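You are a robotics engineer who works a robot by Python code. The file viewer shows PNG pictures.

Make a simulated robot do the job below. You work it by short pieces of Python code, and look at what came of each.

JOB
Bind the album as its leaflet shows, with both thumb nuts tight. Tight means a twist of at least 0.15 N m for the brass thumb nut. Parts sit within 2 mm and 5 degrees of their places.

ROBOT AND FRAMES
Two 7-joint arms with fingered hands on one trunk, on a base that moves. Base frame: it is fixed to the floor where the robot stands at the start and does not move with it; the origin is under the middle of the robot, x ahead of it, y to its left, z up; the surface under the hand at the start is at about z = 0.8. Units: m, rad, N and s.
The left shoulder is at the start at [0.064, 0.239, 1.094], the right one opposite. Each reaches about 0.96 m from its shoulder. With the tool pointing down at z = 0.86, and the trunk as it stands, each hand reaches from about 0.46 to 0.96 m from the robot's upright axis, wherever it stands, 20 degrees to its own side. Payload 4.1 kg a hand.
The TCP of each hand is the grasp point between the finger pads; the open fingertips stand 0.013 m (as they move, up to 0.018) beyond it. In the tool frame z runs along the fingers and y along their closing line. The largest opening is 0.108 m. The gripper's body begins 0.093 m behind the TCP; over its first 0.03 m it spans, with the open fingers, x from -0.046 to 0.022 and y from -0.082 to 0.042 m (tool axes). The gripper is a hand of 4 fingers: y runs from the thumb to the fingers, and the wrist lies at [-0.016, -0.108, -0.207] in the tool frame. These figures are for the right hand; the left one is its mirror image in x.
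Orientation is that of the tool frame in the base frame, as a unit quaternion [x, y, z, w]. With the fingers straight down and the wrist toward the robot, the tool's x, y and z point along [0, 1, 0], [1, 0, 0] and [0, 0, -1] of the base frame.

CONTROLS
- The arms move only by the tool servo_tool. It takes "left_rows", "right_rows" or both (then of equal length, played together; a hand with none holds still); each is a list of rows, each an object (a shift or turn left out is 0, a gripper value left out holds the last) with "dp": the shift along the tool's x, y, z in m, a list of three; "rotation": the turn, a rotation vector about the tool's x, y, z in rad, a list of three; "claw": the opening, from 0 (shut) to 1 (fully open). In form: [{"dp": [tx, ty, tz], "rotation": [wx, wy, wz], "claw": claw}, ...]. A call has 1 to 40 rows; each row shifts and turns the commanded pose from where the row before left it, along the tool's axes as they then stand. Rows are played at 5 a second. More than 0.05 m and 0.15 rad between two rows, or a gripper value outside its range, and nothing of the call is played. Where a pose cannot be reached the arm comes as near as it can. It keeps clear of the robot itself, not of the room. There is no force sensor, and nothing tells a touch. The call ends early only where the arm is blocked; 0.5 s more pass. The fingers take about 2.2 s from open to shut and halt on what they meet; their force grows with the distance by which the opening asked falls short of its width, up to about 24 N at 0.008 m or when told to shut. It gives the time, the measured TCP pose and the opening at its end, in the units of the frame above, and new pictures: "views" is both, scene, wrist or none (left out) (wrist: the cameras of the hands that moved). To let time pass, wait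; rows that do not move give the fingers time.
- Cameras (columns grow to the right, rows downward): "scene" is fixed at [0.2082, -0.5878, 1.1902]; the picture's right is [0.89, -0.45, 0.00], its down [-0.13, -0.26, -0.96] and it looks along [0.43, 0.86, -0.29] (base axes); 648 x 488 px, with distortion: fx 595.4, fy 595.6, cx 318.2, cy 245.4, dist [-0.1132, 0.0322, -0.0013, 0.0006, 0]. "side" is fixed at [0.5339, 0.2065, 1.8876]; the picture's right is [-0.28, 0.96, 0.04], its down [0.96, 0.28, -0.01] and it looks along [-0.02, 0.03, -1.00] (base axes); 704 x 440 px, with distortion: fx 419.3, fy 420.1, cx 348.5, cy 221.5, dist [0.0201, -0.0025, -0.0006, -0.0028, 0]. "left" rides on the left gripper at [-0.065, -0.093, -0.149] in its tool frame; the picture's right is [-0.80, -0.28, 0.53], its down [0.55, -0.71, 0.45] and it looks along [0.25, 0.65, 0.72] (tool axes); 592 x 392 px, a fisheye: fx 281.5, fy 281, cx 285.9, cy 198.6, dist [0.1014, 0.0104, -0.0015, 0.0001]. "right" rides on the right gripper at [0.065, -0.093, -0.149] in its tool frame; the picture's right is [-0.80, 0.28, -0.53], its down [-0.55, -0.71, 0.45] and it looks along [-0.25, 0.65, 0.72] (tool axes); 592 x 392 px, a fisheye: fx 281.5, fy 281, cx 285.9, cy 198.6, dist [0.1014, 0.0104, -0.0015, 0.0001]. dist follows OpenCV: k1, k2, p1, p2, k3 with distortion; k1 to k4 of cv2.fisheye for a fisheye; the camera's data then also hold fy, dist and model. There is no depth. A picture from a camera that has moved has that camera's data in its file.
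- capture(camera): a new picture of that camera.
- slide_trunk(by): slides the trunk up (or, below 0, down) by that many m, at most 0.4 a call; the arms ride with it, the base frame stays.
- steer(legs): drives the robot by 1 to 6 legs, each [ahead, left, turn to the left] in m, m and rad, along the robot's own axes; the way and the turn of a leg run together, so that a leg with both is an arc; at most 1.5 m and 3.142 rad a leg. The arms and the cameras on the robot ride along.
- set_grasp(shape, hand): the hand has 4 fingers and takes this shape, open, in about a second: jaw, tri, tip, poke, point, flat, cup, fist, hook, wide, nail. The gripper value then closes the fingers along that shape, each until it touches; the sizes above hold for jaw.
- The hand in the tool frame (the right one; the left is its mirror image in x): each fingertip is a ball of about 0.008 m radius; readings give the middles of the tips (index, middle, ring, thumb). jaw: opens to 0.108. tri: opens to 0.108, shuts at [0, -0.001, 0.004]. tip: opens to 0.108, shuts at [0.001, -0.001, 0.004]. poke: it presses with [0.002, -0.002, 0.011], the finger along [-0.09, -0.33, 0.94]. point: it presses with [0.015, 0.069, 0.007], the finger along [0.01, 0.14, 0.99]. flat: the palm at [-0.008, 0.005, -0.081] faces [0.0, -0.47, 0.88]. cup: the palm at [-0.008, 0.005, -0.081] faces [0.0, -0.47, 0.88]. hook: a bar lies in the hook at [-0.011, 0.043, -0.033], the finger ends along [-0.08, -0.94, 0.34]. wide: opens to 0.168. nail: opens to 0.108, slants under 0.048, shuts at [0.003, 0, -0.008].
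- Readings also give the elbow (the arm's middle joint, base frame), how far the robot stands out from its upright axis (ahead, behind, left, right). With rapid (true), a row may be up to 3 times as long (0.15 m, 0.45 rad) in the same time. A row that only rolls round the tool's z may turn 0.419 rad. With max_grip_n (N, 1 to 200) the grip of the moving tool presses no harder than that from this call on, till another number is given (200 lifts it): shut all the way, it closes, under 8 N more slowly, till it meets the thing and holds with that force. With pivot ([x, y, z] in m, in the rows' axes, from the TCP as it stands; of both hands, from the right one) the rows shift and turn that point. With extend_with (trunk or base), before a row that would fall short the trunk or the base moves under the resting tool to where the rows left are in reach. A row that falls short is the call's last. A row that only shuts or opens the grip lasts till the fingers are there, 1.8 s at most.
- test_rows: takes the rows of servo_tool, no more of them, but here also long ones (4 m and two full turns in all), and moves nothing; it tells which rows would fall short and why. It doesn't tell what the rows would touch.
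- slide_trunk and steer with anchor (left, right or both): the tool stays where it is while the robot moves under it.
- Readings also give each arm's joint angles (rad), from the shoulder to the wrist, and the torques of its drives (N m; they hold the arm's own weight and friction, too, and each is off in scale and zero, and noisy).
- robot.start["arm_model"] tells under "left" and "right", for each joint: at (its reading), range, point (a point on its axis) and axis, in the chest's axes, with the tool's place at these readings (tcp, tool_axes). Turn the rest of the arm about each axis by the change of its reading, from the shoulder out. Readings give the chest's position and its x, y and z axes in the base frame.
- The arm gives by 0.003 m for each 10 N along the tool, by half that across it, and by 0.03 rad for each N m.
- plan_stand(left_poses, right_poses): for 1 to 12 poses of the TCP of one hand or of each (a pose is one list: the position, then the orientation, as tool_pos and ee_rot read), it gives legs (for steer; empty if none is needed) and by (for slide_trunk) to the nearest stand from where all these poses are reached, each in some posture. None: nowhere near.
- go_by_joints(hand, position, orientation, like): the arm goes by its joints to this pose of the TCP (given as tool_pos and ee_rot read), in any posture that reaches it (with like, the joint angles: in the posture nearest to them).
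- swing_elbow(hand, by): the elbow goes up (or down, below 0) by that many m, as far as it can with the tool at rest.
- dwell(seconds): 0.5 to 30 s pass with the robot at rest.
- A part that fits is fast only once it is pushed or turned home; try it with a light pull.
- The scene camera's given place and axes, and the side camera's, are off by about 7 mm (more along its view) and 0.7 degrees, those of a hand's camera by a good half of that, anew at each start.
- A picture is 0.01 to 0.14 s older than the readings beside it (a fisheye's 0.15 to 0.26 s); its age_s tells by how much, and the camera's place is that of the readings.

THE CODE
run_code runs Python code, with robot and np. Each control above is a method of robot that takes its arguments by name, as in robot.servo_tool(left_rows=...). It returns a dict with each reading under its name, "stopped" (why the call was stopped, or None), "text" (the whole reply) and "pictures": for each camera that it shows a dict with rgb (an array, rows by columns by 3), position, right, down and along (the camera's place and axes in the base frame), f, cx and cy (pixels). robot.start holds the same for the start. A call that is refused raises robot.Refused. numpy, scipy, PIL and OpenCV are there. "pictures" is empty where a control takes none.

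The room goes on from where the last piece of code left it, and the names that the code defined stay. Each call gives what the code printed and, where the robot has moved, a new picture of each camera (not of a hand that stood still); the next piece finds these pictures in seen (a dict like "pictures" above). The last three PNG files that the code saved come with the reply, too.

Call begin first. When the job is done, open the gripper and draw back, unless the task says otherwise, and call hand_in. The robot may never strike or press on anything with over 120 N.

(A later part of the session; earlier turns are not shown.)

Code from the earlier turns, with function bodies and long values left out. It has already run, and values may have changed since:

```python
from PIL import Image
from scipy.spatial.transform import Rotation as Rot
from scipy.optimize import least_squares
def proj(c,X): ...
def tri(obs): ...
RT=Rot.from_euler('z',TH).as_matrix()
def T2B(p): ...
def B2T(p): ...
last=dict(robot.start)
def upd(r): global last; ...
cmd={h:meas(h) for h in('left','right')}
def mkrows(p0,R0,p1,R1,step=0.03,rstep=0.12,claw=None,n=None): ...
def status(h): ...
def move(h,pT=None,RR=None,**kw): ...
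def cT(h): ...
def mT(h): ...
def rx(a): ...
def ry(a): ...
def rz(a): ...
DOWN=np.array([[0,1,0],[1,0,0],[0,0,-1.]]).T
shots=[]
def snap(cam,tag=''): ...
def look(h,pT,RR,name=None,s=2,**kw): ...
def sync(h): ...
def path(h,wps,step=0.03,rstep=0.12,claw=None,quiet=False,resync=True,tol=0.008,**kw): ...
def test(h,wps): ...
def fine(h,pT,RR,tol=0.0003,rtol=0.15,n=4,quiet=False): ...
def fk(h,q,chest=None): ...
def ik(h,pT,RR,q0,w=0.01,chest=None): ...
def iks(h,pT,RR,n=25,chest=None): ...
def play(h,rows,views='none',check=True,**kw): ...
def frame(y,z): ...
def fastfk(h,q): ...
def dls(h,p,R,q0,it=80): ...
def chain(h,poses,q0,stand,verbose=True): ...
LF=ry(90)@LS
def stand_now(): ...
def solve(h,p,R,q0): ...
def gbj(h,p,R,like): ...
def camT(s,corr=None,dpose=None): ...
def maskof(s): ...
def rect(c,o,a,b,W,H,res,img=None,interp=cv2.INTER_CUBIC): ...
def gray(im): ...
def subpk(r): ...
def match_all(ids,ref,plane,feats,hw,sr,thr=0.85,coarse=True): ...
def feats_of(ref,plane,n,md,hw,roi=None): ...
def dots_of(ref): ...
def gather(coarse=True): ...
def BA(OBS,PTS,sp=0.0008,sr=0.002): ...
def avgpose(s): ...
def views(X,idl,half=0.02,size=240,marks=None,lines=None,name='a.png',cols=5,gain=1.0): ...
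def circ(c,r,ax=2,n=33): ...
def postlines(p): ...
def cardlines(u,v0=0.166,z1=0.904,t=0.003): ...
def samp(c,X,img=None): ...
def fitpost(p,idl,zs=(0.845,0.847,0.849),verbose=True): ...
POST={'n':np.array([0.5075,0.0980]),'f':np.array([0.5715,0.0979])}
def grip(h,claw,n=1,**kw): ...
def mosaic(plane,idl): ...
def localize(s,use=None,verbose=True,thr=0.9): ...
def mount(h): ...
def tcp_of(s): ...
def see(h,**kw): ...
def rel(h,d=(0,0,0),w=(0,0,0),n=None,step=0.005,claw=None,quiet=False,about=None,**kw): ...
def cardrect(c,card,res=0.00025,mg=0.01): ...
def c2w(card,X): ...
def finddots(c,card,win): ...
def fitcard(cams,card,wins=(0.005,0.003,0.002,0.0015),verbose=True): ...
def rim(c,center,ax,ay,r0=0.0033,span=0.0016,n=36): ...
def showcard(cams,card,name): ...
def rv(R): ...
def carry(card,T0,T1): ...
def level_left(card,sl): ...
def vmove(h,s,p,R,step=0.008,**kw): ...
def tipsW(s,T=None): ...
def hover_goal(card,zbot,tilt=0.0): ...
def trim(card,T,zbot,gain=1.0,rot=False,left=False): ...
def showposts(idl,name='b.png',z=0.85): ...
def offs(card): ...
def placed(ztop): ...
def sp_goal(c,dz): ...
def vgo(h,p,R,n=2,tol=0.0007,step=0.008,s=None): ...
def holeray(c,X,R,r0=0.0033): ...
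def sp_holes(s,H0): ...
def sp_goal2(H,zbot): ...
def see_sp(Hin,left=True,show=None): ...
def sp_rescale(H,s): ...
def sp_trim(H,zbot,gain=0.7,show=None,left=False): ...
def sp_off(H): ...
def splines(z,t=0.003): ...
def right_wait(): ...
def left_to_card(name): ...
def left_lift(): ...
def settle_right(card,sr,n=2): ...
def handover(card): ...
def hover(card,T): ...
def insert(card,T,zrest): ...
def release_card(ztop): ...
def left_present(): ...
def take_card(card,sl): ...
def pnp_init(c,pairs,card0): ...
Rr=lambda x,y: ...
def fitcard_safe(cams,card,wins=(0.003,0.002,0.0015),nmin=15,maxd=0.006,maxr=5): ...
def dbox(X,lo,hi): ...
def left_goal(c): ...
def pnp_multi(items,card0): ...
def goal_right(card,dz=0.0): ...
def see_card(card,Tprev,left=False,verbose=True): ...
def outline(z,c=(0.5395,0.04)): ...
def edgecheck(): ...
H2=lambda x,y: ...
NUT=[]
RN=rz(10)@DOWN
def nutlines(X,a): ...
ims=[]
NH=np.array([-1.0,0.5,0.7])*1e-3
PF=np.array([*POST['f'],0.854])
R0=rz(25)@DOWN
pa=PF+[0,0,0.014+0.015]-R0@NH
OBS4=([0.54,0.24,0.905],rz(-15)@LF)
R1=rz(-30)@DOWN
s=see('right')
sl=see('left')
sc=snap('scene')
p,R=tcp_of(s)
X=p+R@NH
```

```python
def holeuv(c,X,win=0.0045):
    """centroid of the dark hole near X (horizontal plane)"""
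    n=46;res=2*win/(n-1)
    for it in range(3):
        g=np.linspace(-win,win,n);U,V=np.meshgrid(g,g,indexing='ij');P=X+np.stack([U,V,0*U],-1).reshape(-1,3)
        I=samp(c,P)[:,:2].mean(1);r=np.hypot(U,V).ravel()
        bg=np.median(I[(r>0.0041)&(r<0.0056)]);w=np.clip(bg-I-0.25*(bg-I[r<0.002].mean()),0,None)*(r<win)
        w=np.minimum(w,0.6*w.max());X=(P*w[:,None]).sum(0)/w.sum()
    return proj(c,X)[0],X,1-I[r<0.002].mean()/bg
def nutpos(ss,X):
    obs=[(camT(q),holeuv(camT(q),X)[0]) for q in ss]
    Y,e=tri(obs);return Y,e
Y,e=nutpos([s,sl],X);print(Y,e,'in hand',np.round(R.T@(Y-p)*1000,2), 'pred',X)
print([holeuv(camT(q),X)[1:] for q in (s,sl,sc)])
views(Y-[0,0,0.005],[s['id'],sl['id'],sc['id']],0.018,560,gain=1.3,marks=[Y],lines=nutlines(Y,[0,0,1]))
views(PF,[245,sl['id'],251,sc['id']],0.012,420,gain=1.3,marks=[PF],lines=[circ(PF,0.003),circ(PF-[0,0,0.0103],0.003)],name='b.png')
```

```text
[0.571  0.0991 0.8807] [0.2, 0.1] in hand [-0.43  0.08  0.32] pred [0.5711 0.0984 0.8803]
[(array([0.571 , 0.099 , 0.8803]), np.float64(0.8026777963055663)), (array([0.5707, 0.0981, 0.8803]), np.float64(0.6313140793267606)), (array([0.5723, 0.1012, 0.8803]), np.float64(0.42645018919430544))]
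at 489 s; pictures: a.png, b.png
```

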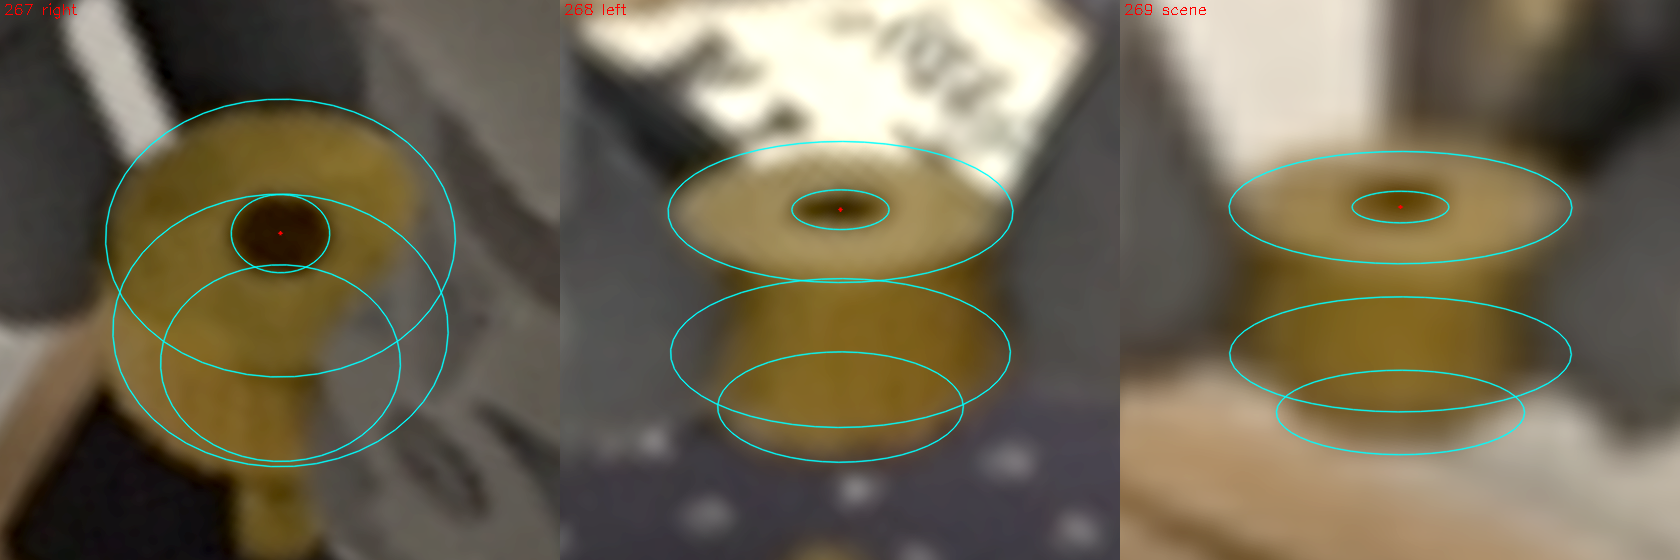

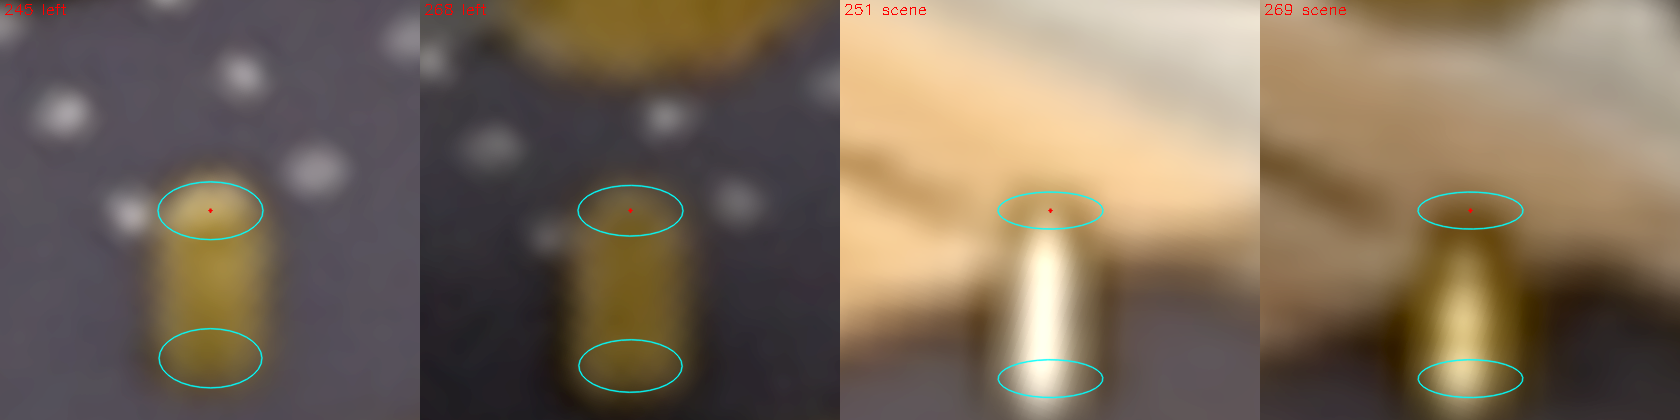

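```python
PROF=[(0.0103,0.0),(0.0112,-0.001),(0.0112,-0.009),(0.0103,-0.010)]
def axis_of(t): 
    a=np.array([t[0],t[1],1.]);return a/np.linalg.norm(a)
def viewbasis(c,X):
    d=X-c['position'];D=np.linalg.norm(d);d=d/D;a=np.cross(d,[0,0,1.]);a/=np.linalg.norm(a);b=np.cross(d,a);return d,a,b,D
def nutsil(c,X0,X,ax,angs,prof):
    """support function of the outline (mm) in the view plane at X0, and support points"""
    d,a,b,D=viewbasis(c,X0);e1=np.cross(ax,[0,1,0.]);e1/=np.linalg.norm(e1);e2=np.cross(ax,e1)
    t=np.linspace(0,2*np.pi,360,endpoint=False)[:,None];C=np.cos(t)*e1+np.sin(t)*e2
    P=np.vstack([X+z*ax+r*C for r,z in prof])-c['position'];P=P*(D/(P@d))[:,None];Q=np.c_[P@a,P@b]
    return Q
from scipy.spatial import ConvexHull
def yell(v): return (v[...,0]+v[...,1]-2*v[...,2])/(v.sum(-1)+30)
def outline(c,X0,X,angs,prof=PROF):
    d,a,b,D=viewbasis(c,X0);Q=nutsil(c,X0,X,np.array([0,0,1.]),angs,prof);H=ConvexHull(Q);out=[]
    for t in angs:
        u=np.array([np.cos(t),-np.sin(t)]);den=H.equations[:,:2]@u;r0=np.min(-H.equations[den>1e-9,2]/den[den>1e-9])
        rs=r0+np.arange(-0.002,0.0022,0.00005);v=samp(c,X0+rs[:,None]*(u[0]*a+u[1]*b)).astype(float)
        i=v[:5].mean(0);o=v[-5:].mean(0);g=(v-o)@(i-o)/max(((i-o)**2).sum(),1e-6)
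        if yell(i)<0.25 or yell(o)>0.2: continue
        k=np.nonzero(g>0.5)[0][-1]
        if k>=len(g)-1: continue
        out.append((rs[k]+0.00005*(g[k]-0.5)/(g[k]-g[k+1]))*u)
    return np.array(out)
def sdist(Q,P):
    H=ConvexHull(Q);return (P@H.equations[:,:2].T+H.equations[:,2]).max(1)*1000
def fittilt(c,Y,angs,prof=PROF,free=False):
    X0=Y-[0,0,0.005];P=outline(c,X0,Y,np.radians(angs),prof)
    f=lambda x:sdist(nutsil(c,X0,Y,axis_of(x[:2]*0.01745),None,prof),P)-x[2]
    sol=least_squares(f,[0.,0,0],loss='soft_l1',f_scale=0.1,diff_step=None,x_scale=1,jac=lambda x:np.array([(f(x+0.05*e)-f(x-0.05*e))/0.1 for e in np.eye(3)]).T)
    return np.round(sol.x,2),len(P),np.round(np.median(np.abs(sol.fun)),3)
A=np.arange(60,275,4)
for i in (249,250,254,256):
    c=camT(shots[i]);Yi=holeuv(c,NUT[0])[1];print(i,Yi,fittilt(c,Yi,np.arange(0,360,4)),fittilt(c,Yi,A))
NH=np.array([-0.43,0.08,0.32])*1e-3
for i in (259,261,264,267):
    c=camT(shots[i]);p_,R_=tcp_of(shots[i]);Yi=holeuv(c,p_+R_@NH)[1];t=fittilt(c,Yi,A);print(i,np.round(R_.T@(Yi-p_)*1000,2),t,'axis in hand',np.round(np.degrees(R_.T@axis_of(np.radians(t[0][:2])))[:2],1))
```

```text
249 [ 0.6723 -0.197   0.8141] (array([ 1.63, -1.57,  0.25]), 90, np.float64(0.097)) (array([ 3.07, -1.05,  0.32]), 54, np.float64(0.099))
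250 [ 0.6725 -0.197   0.8141] (array([ 2.57, -1.46,  0.24]), 90, np.float64(0.088)) (array([ 3.91, -1.08,  0.31]), 54, np.float64(0.066))
254 [ 0.6724 -0.197   0.8141] (array([ 2.24, -2.1 ,  0.13]), 90, np.float64(0.185)) (array([4.56, 0.17, 0.36]), 54, np.float64(0.085))
256 [ 0.6723 -0.1971  0.8141] (array([ 2.12, -1.34,  0.23]), 90, np.float64(0.255)) (array([4.31, 2.04, 0.52]), 54, np.float64(0.109))
259 [-0.86  0.03  0.32] (array([5.49, 0.25, 0.47]), 54, np.float64(0.109)) axis in hand [-0.8  5.7]
261 [-0.85  0.01  0.32] (array([ 4.62, -0.43,  0.41]), 54, np.float64(0.104)) axis in hand [-1.3  4.7]
264 [-0.78 -0.3   0.32] (array([-3.5 , -4.5 , -0.53]), 38, np.float64(0.116)) axis in hand [-2.6 -5.3]
267 [-0.38 -0.06  0.32] (array([-2.38, -1.51, -0.16]), 36, np.float64(0.149)) axis in hand [-2.6 -1.2]
at 489 s; pictures: none, as the robot has not moved
```

```python
AXH=np.array([-0.035,0,-1.]);AXH/=np.linalg.norm(AXH)   # nut's up axis in the hand
def Rfor(psi,axh=None):
    axh=AXH if axh is None else axh
    w=np.cross(axh,[0,0,-1.]);return rz(psi)@DOWN@Rot.from_rotvec(w).as_matrix()
print(Rfor(-30)@AXH)
tgt=PF+[0,0,0.014+0.003]
s=vgo('right',tgt-Rfor(-30)@NH,Rfor(-30),n=3,tol=0.0004,step=0.004,s=s)
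sl=see('left');sc=snap('scene');p,R=tcp_of(s)
Y,e=nutpos([s,sl],p+R@NH);print(Y,e,'in hand',np.round(R.T@(Y-p)*1000,2),'off',np.round((Y-tgt)*1000,2))
for ps in ([-15,0,15,30,40,50],[-50,-70,-90,-110,-130,-150]):
    print(test('right',[(PF+[0,0,0.01],rz(a)@DOWN) for a in ps])[:400])
views(PF+[0,0,0.005],[s['id'],sl['id'],sc['id']],0.022,560,gain=1.3,marks=[Y,PF])
```

```text
[-0. -0.  1.]
vgo off mm [ 0.11 -0.52  0.75] deg [-0.07  0.3  -0.06]
loc left 273 {'leaf': 27} d mm [-0.54  0.24 -1.29] mrad [-0.9 -0.3  1.6] med px 0.12 sd [0.08 0.17 0.17]
[0.5715 0.0976 0.8722] [0.1, 0.1] in hand [-0.34 -0.16 -0.15] off [-0.04 -0.3   1.22]
every row is in reach
right fingertips at the last pose, as now bent (base frame): [[0.515, 0.271, 0.86], [0.533, 0.264, 0.859], [0.543, 0.241, 0.933], [0.514, 0.239, 0.86]]
every row is in reach
right fingertips at the last pose, as now bent (base frame): [[0.519, 0.24, 0.859], [0.504, 0.252, 0.858], [0.503, 0.277, 0.934], [0.531, 0.269, 0.861]]
at 493 s; pictures: scene, right, side, a.png
```

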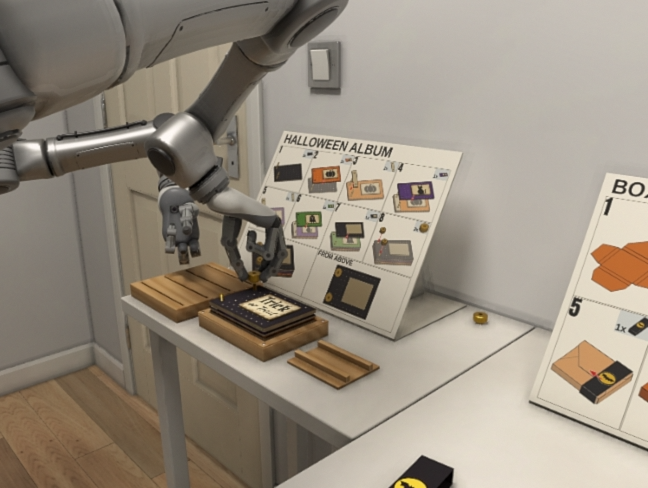

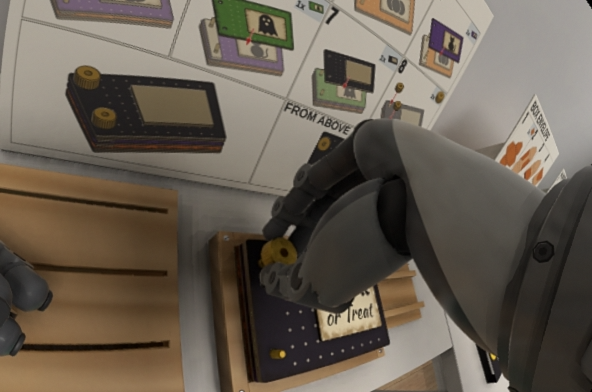

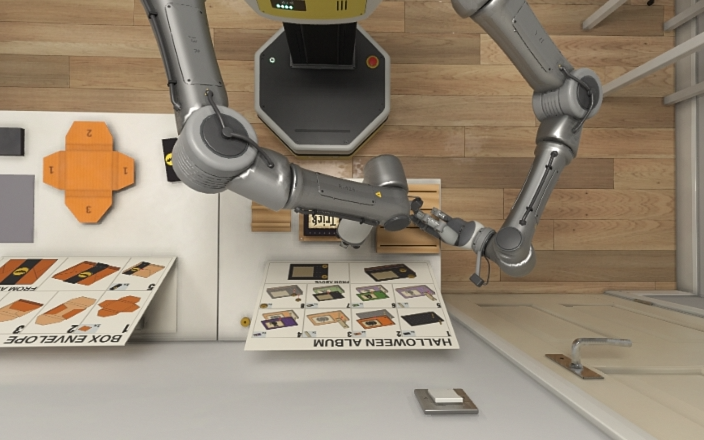

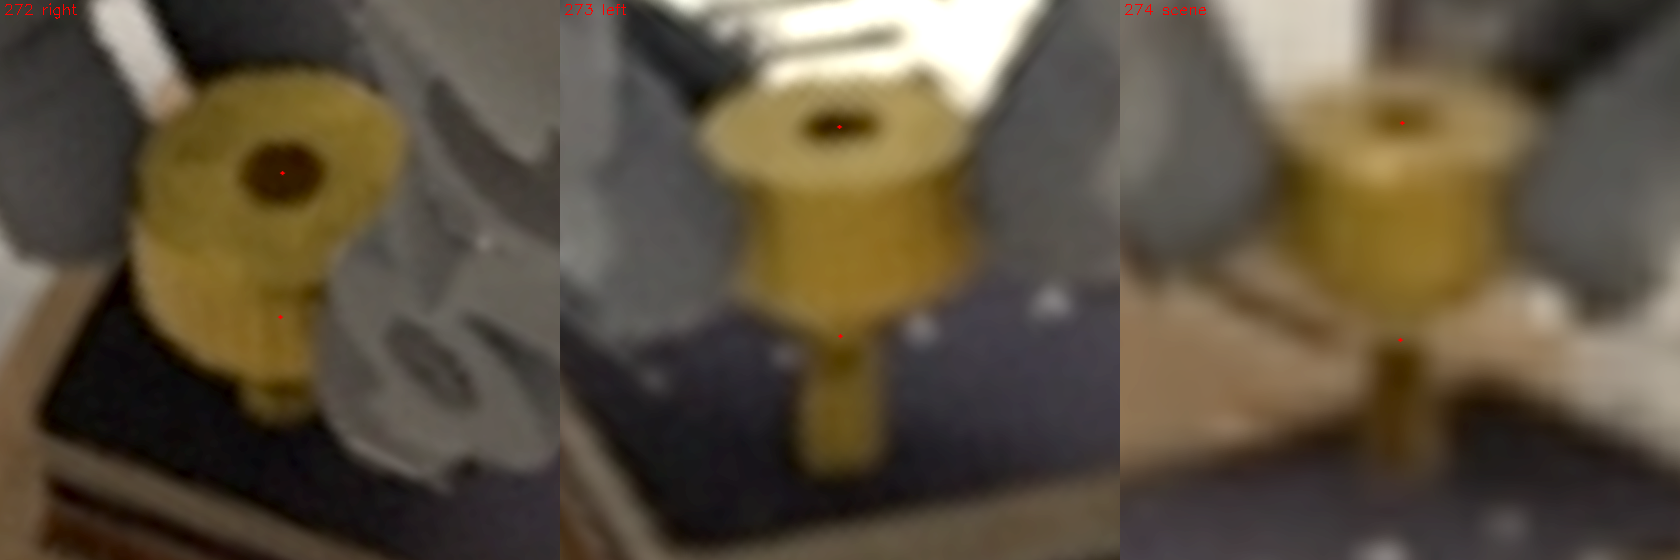

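```python
NH=np.array([-0.38,-0.05,0.1])*1e-3
LOG=[]
def obs(P,tag='',Y0=None):
    s=see('right',verbose=False);sl=see('left',verbose=False);p,R=tcp_of(s)
    Y,e=nutpos([s,sl],p+R@NH if Y0 is None else Y0);pc,Rc=cT('right')
    print(tag,'ids',s['id'],sl['id'],'nut dxy',np.round((Y-P)[:2]*1000,2),'top z %.4f'%Y[2],e,'in hand',np.round(R.T@(Y-p)*1000,2),'tcp-cmd',np.round((p-pc)*1000,1),np.round(rv(R@Rc.T),1),'open',last['right_opening'],'tq',np.round(last['right_joint torques'] if 'right_joint torques' in last else 0,1))
    LOG.append((tag,s['id'],sl['id'],Y));return s,sl,Y
print([k for k in last if k.startswith('right')])
ids=[]
for k in range(3):
    d=PF-Y;d[2]=-0.002;d[:2]*=0.7
    rel('right',d,n=2,quiet=True);upd(robot.dwell(seconds=0.5));s,sl,Y=obs(PF,'down%d'%k);ids.append(sl['id'])
sc=snap('scene')
views(PF+[0,0,0.003],ids+[sc['id']],0.022,440,gain=1.3,marks=[PF])
```

```text
['right_tool_pos', 'right_ee_rot', 'right_opening', 'right_shape', 'right_fingertips', 'right_joint angles', 'right_joint torques', 'right_elbow', "right joints allow a turn about the tool's z of", 'right hand out of reach, approached as far as the arm can']
down0 ids 275 276 nut dxy [-0.23  0.35] top z 0.8704 [0.1, 0.1] in hand [-0.44 -0.19  0.2 ] tcp-cmd [-0.2  1.1  2.2] [-0.1 -0.1  0.1] open 0.0145 tq [24.5 10.7  7.3 -3.5  0.   0.7  0.2]
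down1 ids 277 278 nut dxy [ 0.12 -0.68] top z 0.8679 [0.2, 0.1] in hand [-0.64 -0.49  0.08] tcp-cmd [0.3 0.4 1.5] [-0.1 -0.1  0.1] open 0.0128 tq [24.9 11.1  7.  -3.3  0.1  0.6  0.2]
down2 ids 279 280 nut dxy [-0.55 -0.13] top z 0.8656 [0.2, 0.1] in hand [-0.64 -0.51  0.05] tcp-cmd [-0.3  0.4  1.2] [-0.1 -0.1  0.1] open 0.0128 tq [24.4 11.   7.1 -3.7  0.1  0.6  0.2]
at 497 s; pictures: scene, right, side, a.png
```

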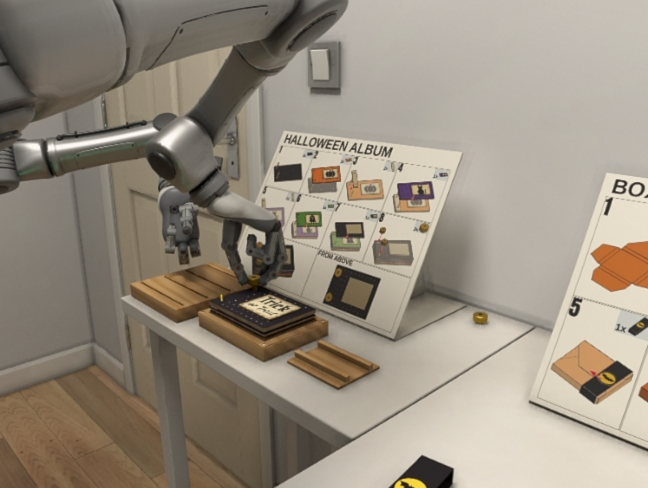

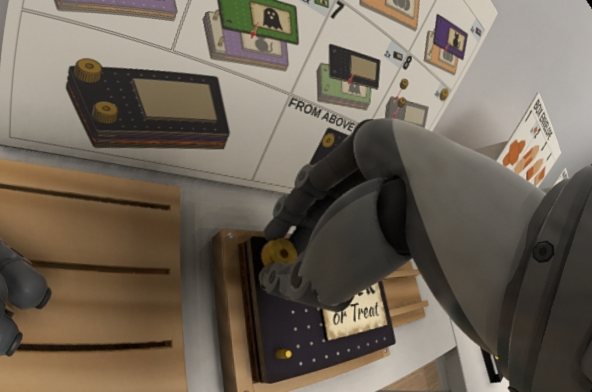

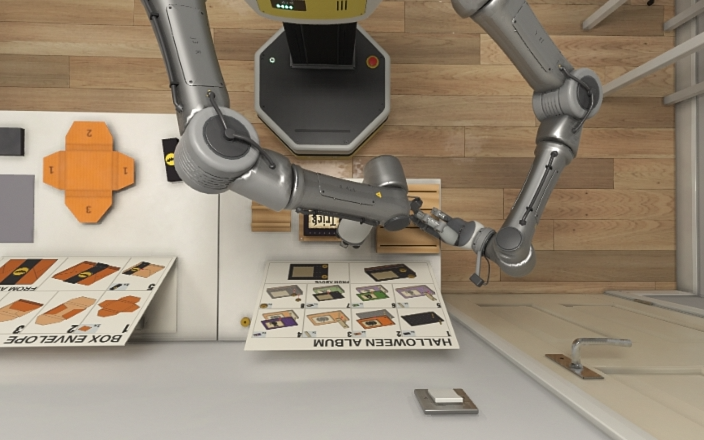

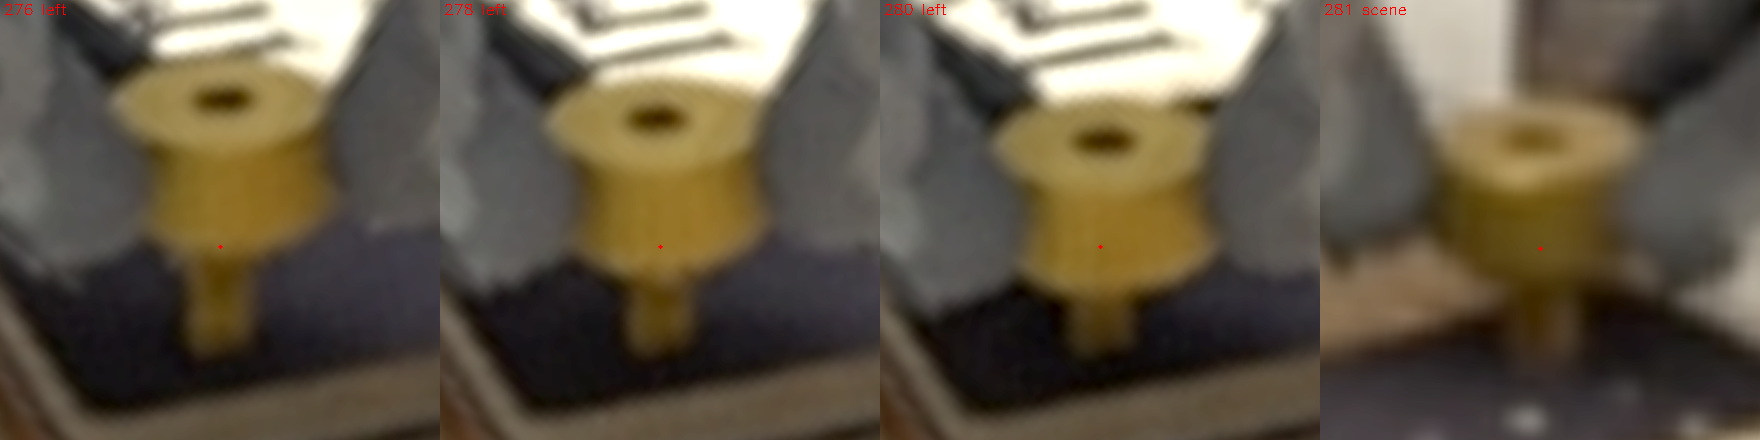

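```python
ids=[]
for k in range(4):
    d=PF-Y;d[2]=-0.0015;d[:2]*=0.5;z0=Y[2]
    rel('right',d,n=2,quiet=True);upd(robot.dwell(seconds=0.5));s,sl,Y=obs(PF,'down%d'%k);ids.append(sl['id'])
    if z0-Y[2]<0.0006: break
sc=snap('scene')
views(PF+[0,0,0.003],ids+[sc['id']],0.022,400,gain=1.3,marks=[PF])
```

```text
down0 ids 282 283 nut dxy [ 0.6  -0.51] top z 0.8645 [0.2, 0.1] in hand [-0.62 -0.53  0.05] tcp-cmd [ 0.6 -0.   1.6] [-0.1 -0.1  0.1] open 0.0128 tq [25.2 10.6  7.  -3.5  0.1  0.6  0.2]
down1 ids 284 285 nut dxy [-0.16  0.08] top z 0.8629 [0.2, 0.1] in hand [-0.56 -0.53  0.04] tcp-cmd [0.1 0.2 1.5] [-0.1 -0.1  0.1] open 0.0127 tq [25.4 11.2  7.5 -4.   0.1  0.6  0.2]
down2 ids 286 287 nut dxy [-0.4  -0.34] top z 0.8613 [0.0, 0.0] in hand [-0.46 -0.55  0.15] tcp-cmd [-0.2 -0.2  1.5] [-0.1 -0.1  0.1] open 0.0127 tq [24.6 11.3  7.2 -3.5  0.2  0.6  0.1]
down3 ids 288 289 nut dxy [-0.33 -0.2 ] top z 0.8605 [0.0, 0.0] in hand [-0.62 -0.71  0.  ] tcp-cmd [-0.1 -0.2  2.1] [-0.1 -0.2  0.1] open 0.0127 tq [24.9 11.2  6.9 -3.8  0.2  0.5  0.2]
at 503 s; pictures: scene, right, side, a.png
```

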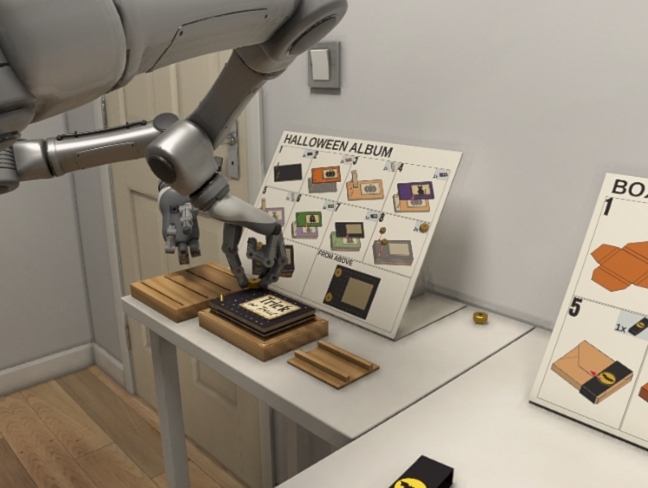

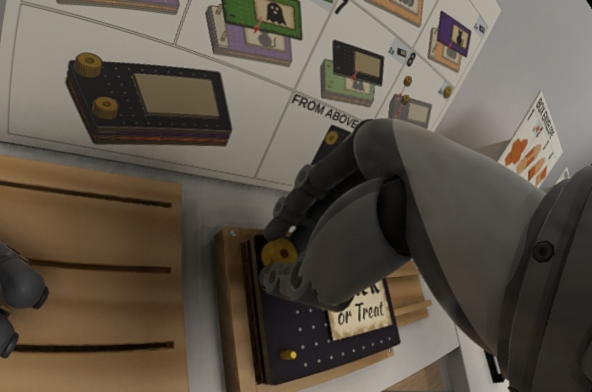

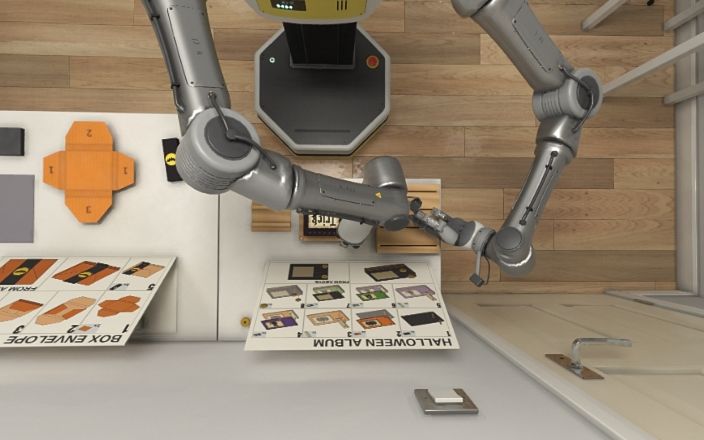

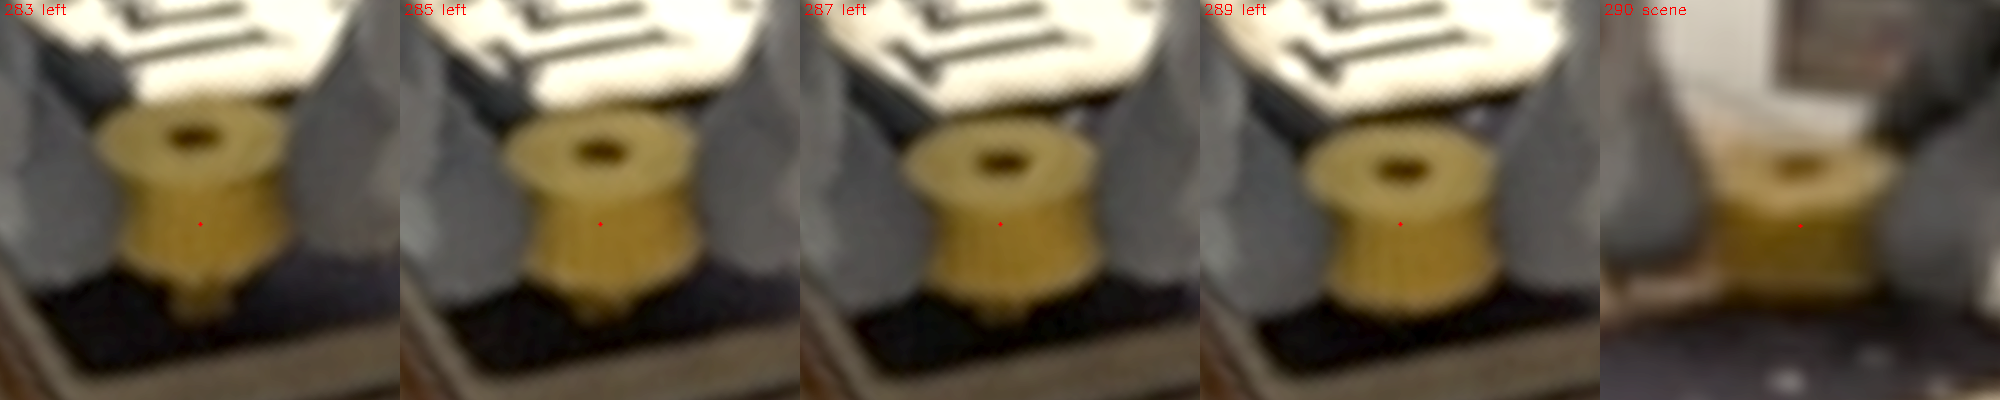

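```python
ids=[]
for k in range(2):
    d=PF-Y;d[2]=-0.001;d[:2]*=0.5;z0=Y[2]
    rel('right',d,n=2,quiet=True);upd(robot.dwell(seconds=0.5));s,sl,Y=obs(PF,'down%d'%k);ids.append(sl['id'])
    if z0-Y[2]<0.0004: break
print(last['right_fingertips'])
sc=snap('scene')
views(PF+[0,0,0.003],ids+[sc['id'],s['id']],0.022,450,gain=1.5,marks=[PF])
```

```text
down0 ids 291 292 nut dxy [-0.27  0.12] top z 0.8605 [0.0, 0.0] in hand [-0.58 -0.65 -0.56] tcp-cmd [-0.3 -0.   2.5] [-0.1 -0.2  0. ] open 0.0129 tq [24.   9.7  7.1 -3.1  0.2 -0.   0.2]
[[0.0091, 0.0121, 0.0035], [-0.0088, 0.0126, 0.0037], [-0.0266, -0.004, -0.0691], [-0.0006, -0.0184, 0.0025]]
at 504 s; pictures: scene, side, a.png
```

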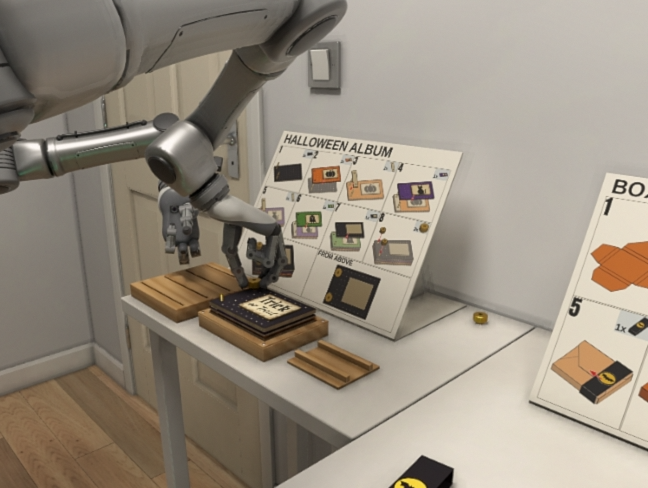

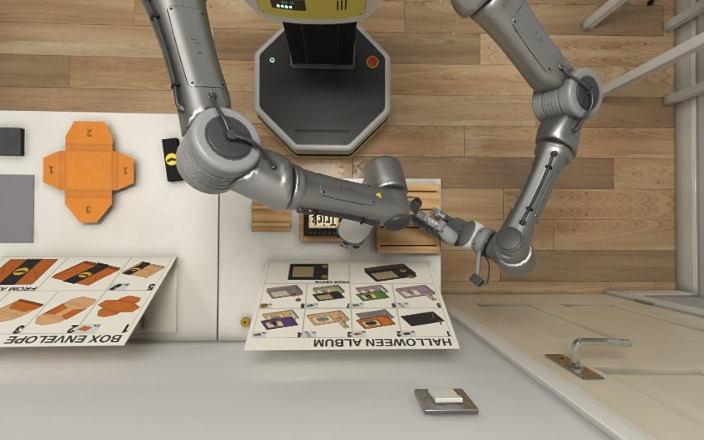

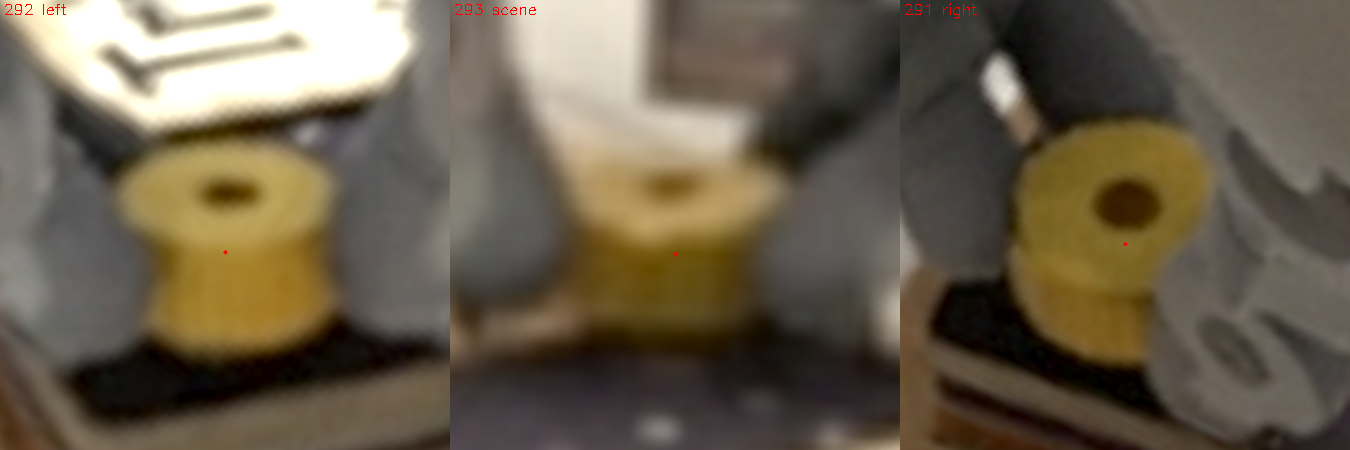

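```python
def yawof(R): return np.degrees(np.arctan2(R[1,1],R[0,1]))
def turn(dpsi,d=(0,0,0),rs=5.0,piv=None,**kw):
    """turn the right hand about the vertical through the nut (deg, + = ccw from above), shifting by d on the way"""
    piv=NH if piv is None else piv
    p,R=cT('right');n=max(1,int(np.ceil(abs(dpsi)/rs)));c=p+R@piv;rows=[];p0,R0=p,R
    for i in range(1,n+1):
        R1=rz(dpsi*i/n)@R;p1=c+np.array(d)*i/n-R1@piv
        rows+=mkrows(T2B(p0),RT@R0,T2B(p1),RT@R1,n=1);p0,R0=p1,R1
    r=play('right',rows,**kw);cmd['right']=(T2B(p0),RT@R0);return r
def obs1(P,tag=''):
    """right camera only: the nut's hole, taken to lie on the post's axis"""
    s=see('right',verbose=False);p,R=tcp_of(s);c=camT(s);uv,Y,con=holeuv(c,p+R@NH);pc,Rc=cT('right')
    d=Y-c['position'];t=((P-c['position'])[:2]@d[:2])/(d[:2]@d[:2]);Z=c['position']+t*d
    print(tag,'id',s['id'],'yaw %.1f'%yawof(R),'hand dxy',np.round((p+R@NH-P)[:2]*1000,2),'tcp z %.4f'%p[2],'nut top %.4f'%Z[2],'side %.2f'%(1000*np.linalg.norm((Z-P)[:2])),'tcp-cmd',np.round((p-pc)*1000,1),np.round(rv(R@Rc.T),1),'open',last['right_opening'],'tq',np.round(last['right_joint torques'],1))
    return s,p+R@NH,Z
NH=np.array([-0.58,-0.6,-0.3])*1e-3
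ids=[];H=Y.copy()
for k in range(3):
    d=(PF-H)*0.6;d[2]=0
    turn(-30,d);upd(robot.dwell(seconds=0.5));s,H,Z=obs1(PF,'turn');ids.append(s['id'])
sl=see('left');sc=snap('scene')
views(PF+[0,0,0.003],[291]+ids+[sl['id'],sc['id']],0.025,450,gain=1.5,marks=[PF],cols=3)
```

```text
turn id 294 yaw -60.2 hand dxy [0.46 0.38] tcp z 0.8597 nut top 0.8599 side 0.33 tcp-cmd [0.2 0.3 2.2] [-0.1 -0.1 -0. ] open 0.0138 tq [24.9 11.1  6.9 -3.6  0.   0.1  0.3]
turn id 295 yaw -90.3 hand dxy [0.28 0.64] tcp z 0.8595 nut top 0.8597 side 0.19 tcp-cmd [0.3 0.8 2.1] [-0.2 -0.1 -0.2] open 0.015 tq [25.5  9.5  5.7 -3.5  0.3  0.1  0.2]
turn id 296 yaw -119.9 hand dxy [0.45 0.64] tcp z 0.8596 nut top 0.8595 side 0.01 tcp-cmd [0.7 1.2 2.1] [ 0.1 -0.1  0.2] open 0.014 tq [25.6  9.4  4.3 -3.8  0.5  0.4  0.2]
loc left 297 {'leaf': 27} d mm [-0.49  0.06 -1.37] mrad [-2.   0.2  1.6] med px 0.14 sd [0.08 0.16 0.17]
at 512 s; pictures: scene, right, side, a.png
```

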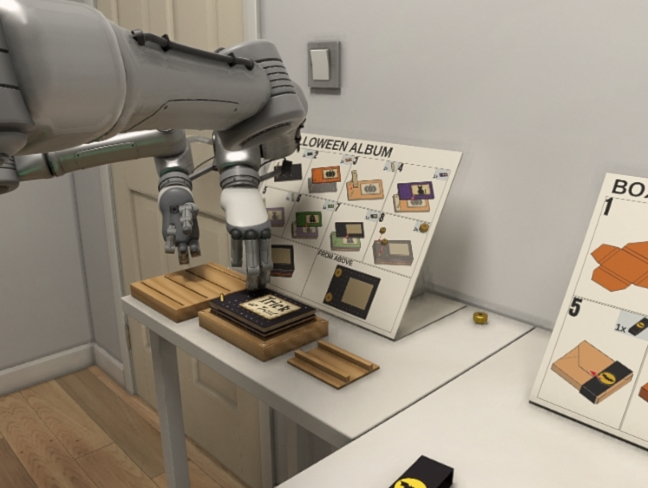

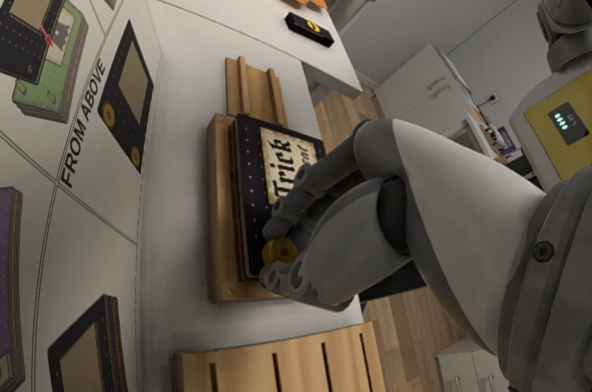

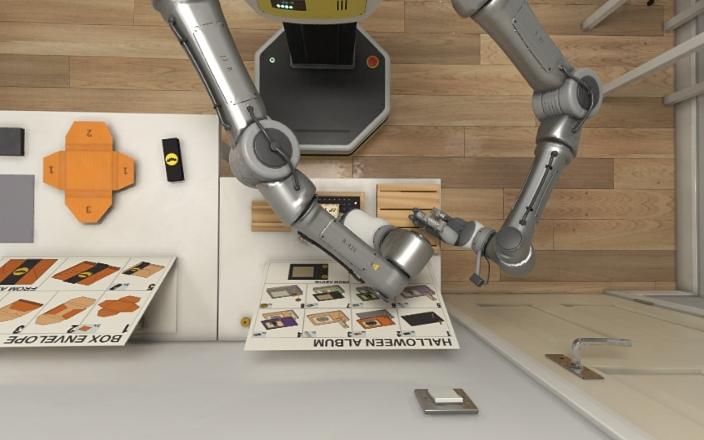

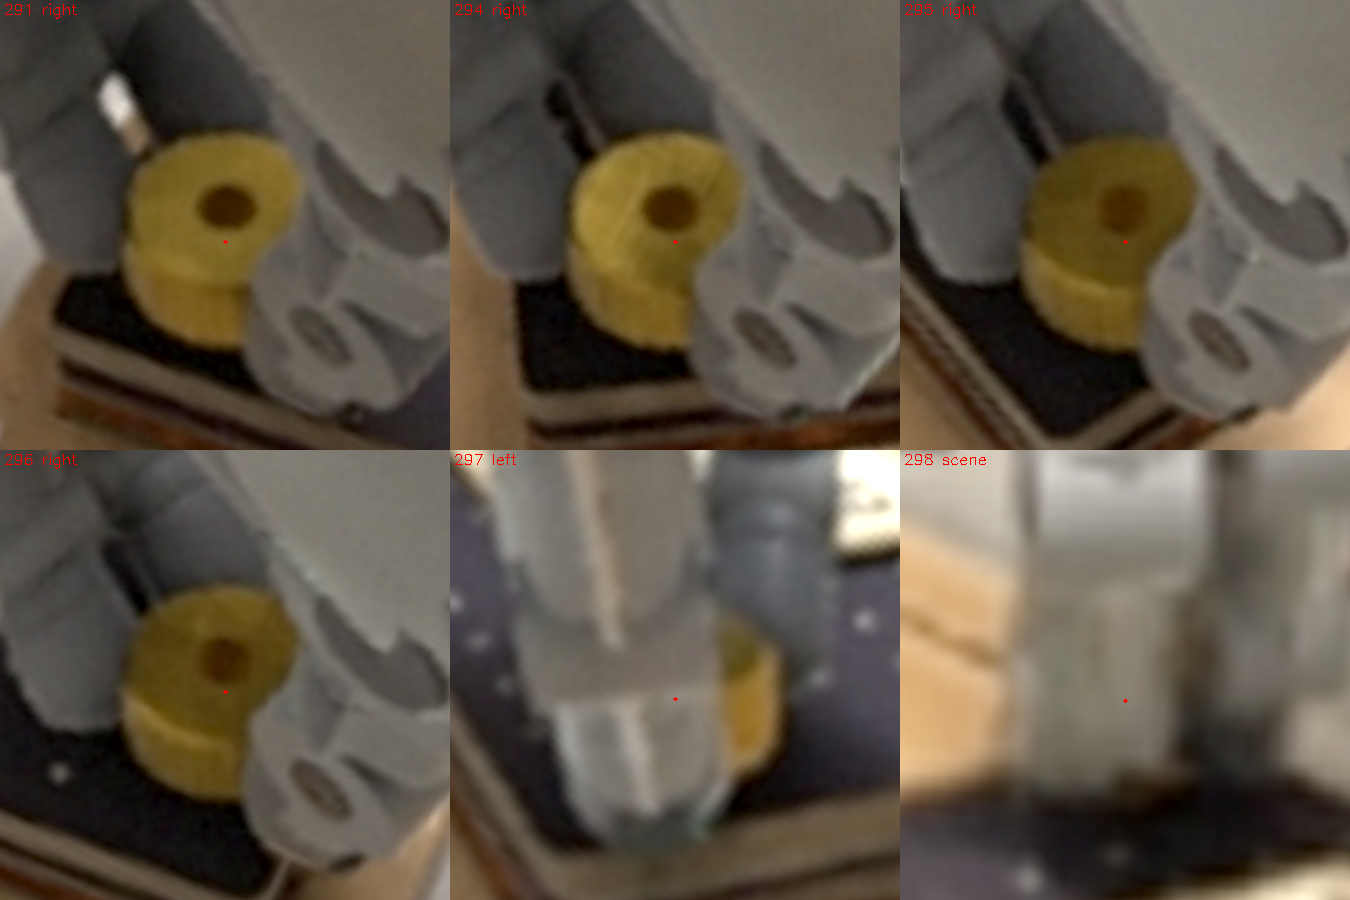

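```python
grip('right',0.33,2)
turn(90,[0,0,0.001],rs=7);upd(robot.dwell(seconds=0.5))
s,sl,Y=obs(PF,'free',Y0=PF+[0,0,0.006]);sc=snap('scene')
views(PF+[0,0,0.0],[s['id'],sl['id'],sc['id']],0.025,560,gain=1.5,marks=[Y],lines=nutlines(Y,[0,0,1])[:1]+[circ(PF-[0,0,0.0103],0.008)],cols=3)
```

```text
right open 0.0374 tips [[8.4, 24.3, 3.9], [-9.5, 24.9, 4.1], [-27.6, -7.2, -60.1], [-2.3, -27.4, 3.7]]
free ids 299 300 nut dxy [0.52 0.2 ] top z 0.8604 [0.1, 0.1] in hand [-0.05 -1.19  0.31] tcp-cmd [1.  0.  2.3] [-0.2 -0.  -0.1] open 0.0374 tq [24.6  9.9  7.5 -3.3  0.1  0.6  0.2]
at 518 s; pictures: scene, right, side, a.png
```

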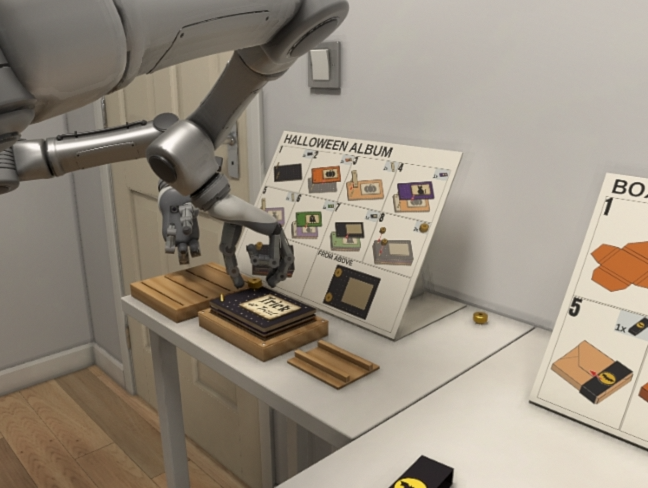

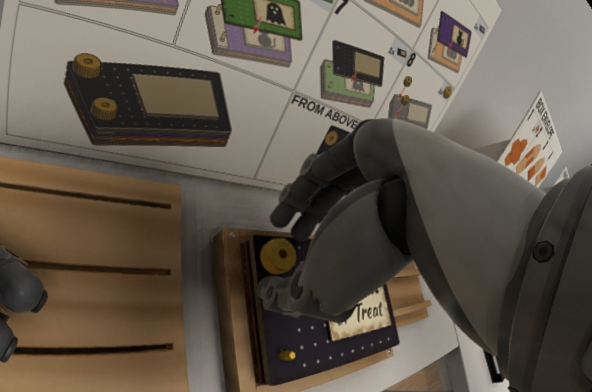

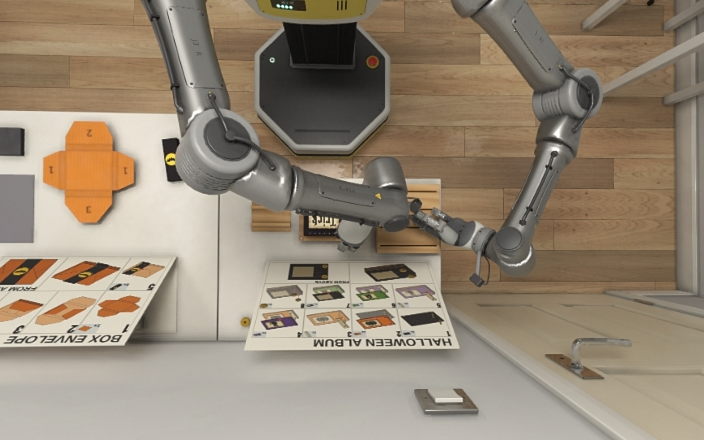

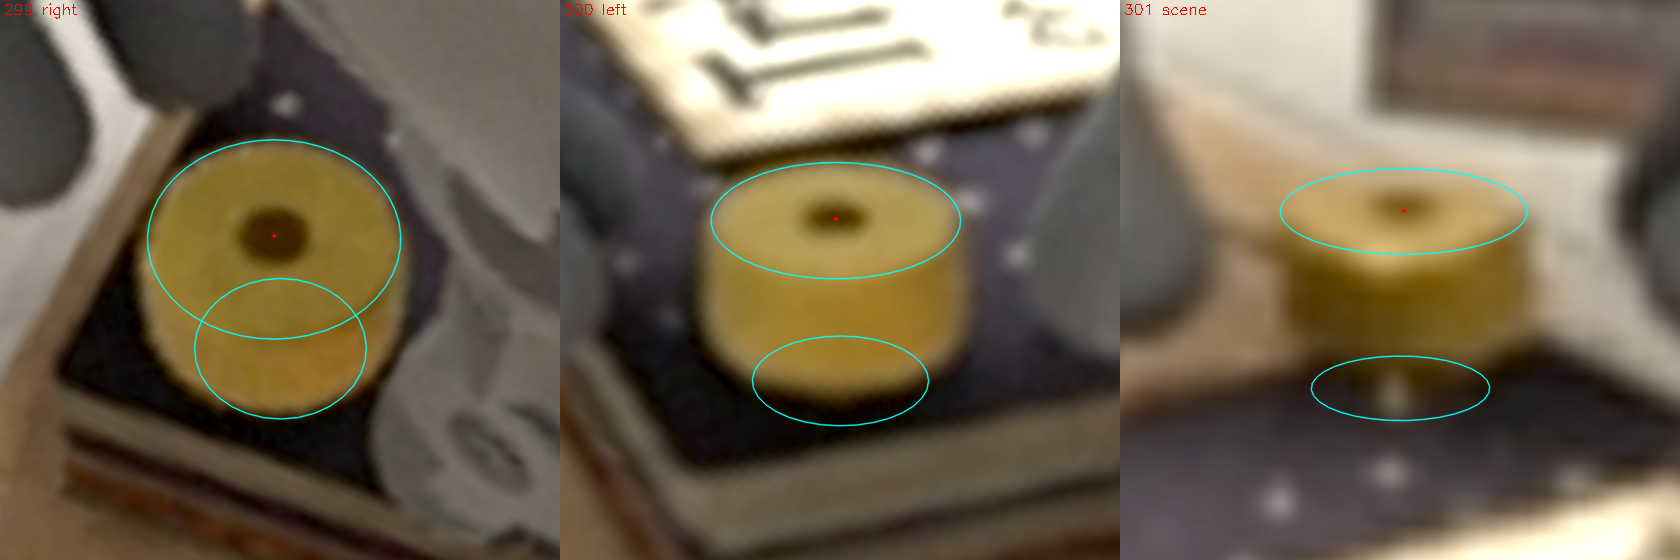

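```python
NH=np.array([-0.5,-0.2,0.0])*1e-3
def stroke(P,Y,a0=35,a1=-100,F=10,press=0.0008,nseg=3,zoff=0.0,verbose=False,back=True):
    """P: axis point, Y: nut top centre; hand is open round the nut"""
    ids=[]
    turn(a0-yawof(cT('right')[1]),rs=7);upd(robot.dwell(seconds=0.5))
    R=rz(a0)@DOWN;tg=np.array([P[0],P[1],Y[2]+zoff])-R@NH
    s=see('right',verbose=False)
    for it in range(2):
        if np.linalg.norm(tcp_of(s)[0]-tg)<0.0006 and np.linalg.norm(rv(tcp_of(s)[1]@R.T))<0.6: break
        assert np.linalg.norm(tcp_of(s)[0]-tg)<0.005
        vmove('right',s,tg,R,quiet=True);upd(robot.dwell(seconds=0.5));s=see('right',verbose=False)
    Yc=holeuv(camT(s),Y)
    print(' start off',np.round((tcp_of(s)[0]-tg)*1000,1),'hole',np.round((Yc[1]-Y)*1000,1),'contrast %.2f'%Yc[2]);ids.append(s['id'])
    assert np.linalg.norm(Yc[1]-Y)<0.003
    upd(robot.servo_tool(right_rows=[{'claw':0.0}]*2,max_grip_n=F))
    s,H,Z=obs1(P,' grip');ids.append(s['id'])
    for k in range(nseg):
        d=(P-H)*0.6;d[2]=-press if k==0 else -0.0001
        assert np.linalg.norm(d)<0.003
        turn((a1-a0)/nseg,d);s,H,Z=obs1(P,' turn');ids.append(s['id'])
    if back:
        upd(robot.servo_tool(right_rows=[{'claw':0.33}]*2))
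        turn(-30-yawof(cT('right')[1]),[0,0,press],rs=7);upd(robot.dwell(seconds=0.5))
        s,sl,Y=obs(P,'FREE',Y0=Y);ids+=[s['id'],sl['id']]
    return Y,ids
PA=PF+[0.0003,0.0001,0]
Y,ids=stroke(PA,Y)
views(PF+[0,0,0.002],ids,0.022,400,gain=1.6,cols=4)
```

```text
start off [ 0.  -0.  -0.1] hole [0.3 0.1 0. ] contrast 0.67
 grip id 304 yaw 34.6 hand dxy [0.56 0.27] tcp z 0.8606 nut top 0.8604 side 0.19 tcp-cmd [ 2.3 -0.2  2.1] [-0.3 -0.5 -0.2] open 0.0161 tq [25.2 10.   7.9 -4.   0.  -0.1  0.2]
 turn id 305 yaw -8.9 hand dxy [-0.92  0.3 ] tcp z 0.8598 nut top 0.8595 side 0.18 tcp-cmd [ 1.2 -0.   2.1] [-0.1 -0.4  1.2] open 0.0167 tq [23.4  7.9  7.3 -2.2  0.5 -0.   0.1]
 turn id 306 yaw -55.1 hand dxy [-1.13  0.82] tcp z 0.8604 nut top 0.8592 side 0.88 tcp-cmd [0.4 0.7 2.8] [ 0.  -0.3  0. ] open 0.0163 tq [24.2 10.   7.9 -2.2  0.4  0.6  0.3]
 turn id 307 yaw -99.2 hand dxy [-0.76  0.7 ] tcp z 0.8602 nut top 0.8601 side 0.81 tcp-cmd [0.1 1.  2.7] [-0.2 -0.1  0.9] open 0.015 tq [25.1  9.5  5.2 -2.7  0.7  0.8  0.1]
FREE ids 308 309 nut dxy [-0.39  0.08] top z 0.8601 [0.0, 0.0] in hand [0.2  0.09 0.8 ] tcp-cmd [-0.1 -0.   2.6] [-0.3 -0.4  0.1] open 0.0355 tq [24.7 10.3  7.2 -3.4  0.1  0.6  0.2]
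at 536 s; pictures: scene, side, a.png
```

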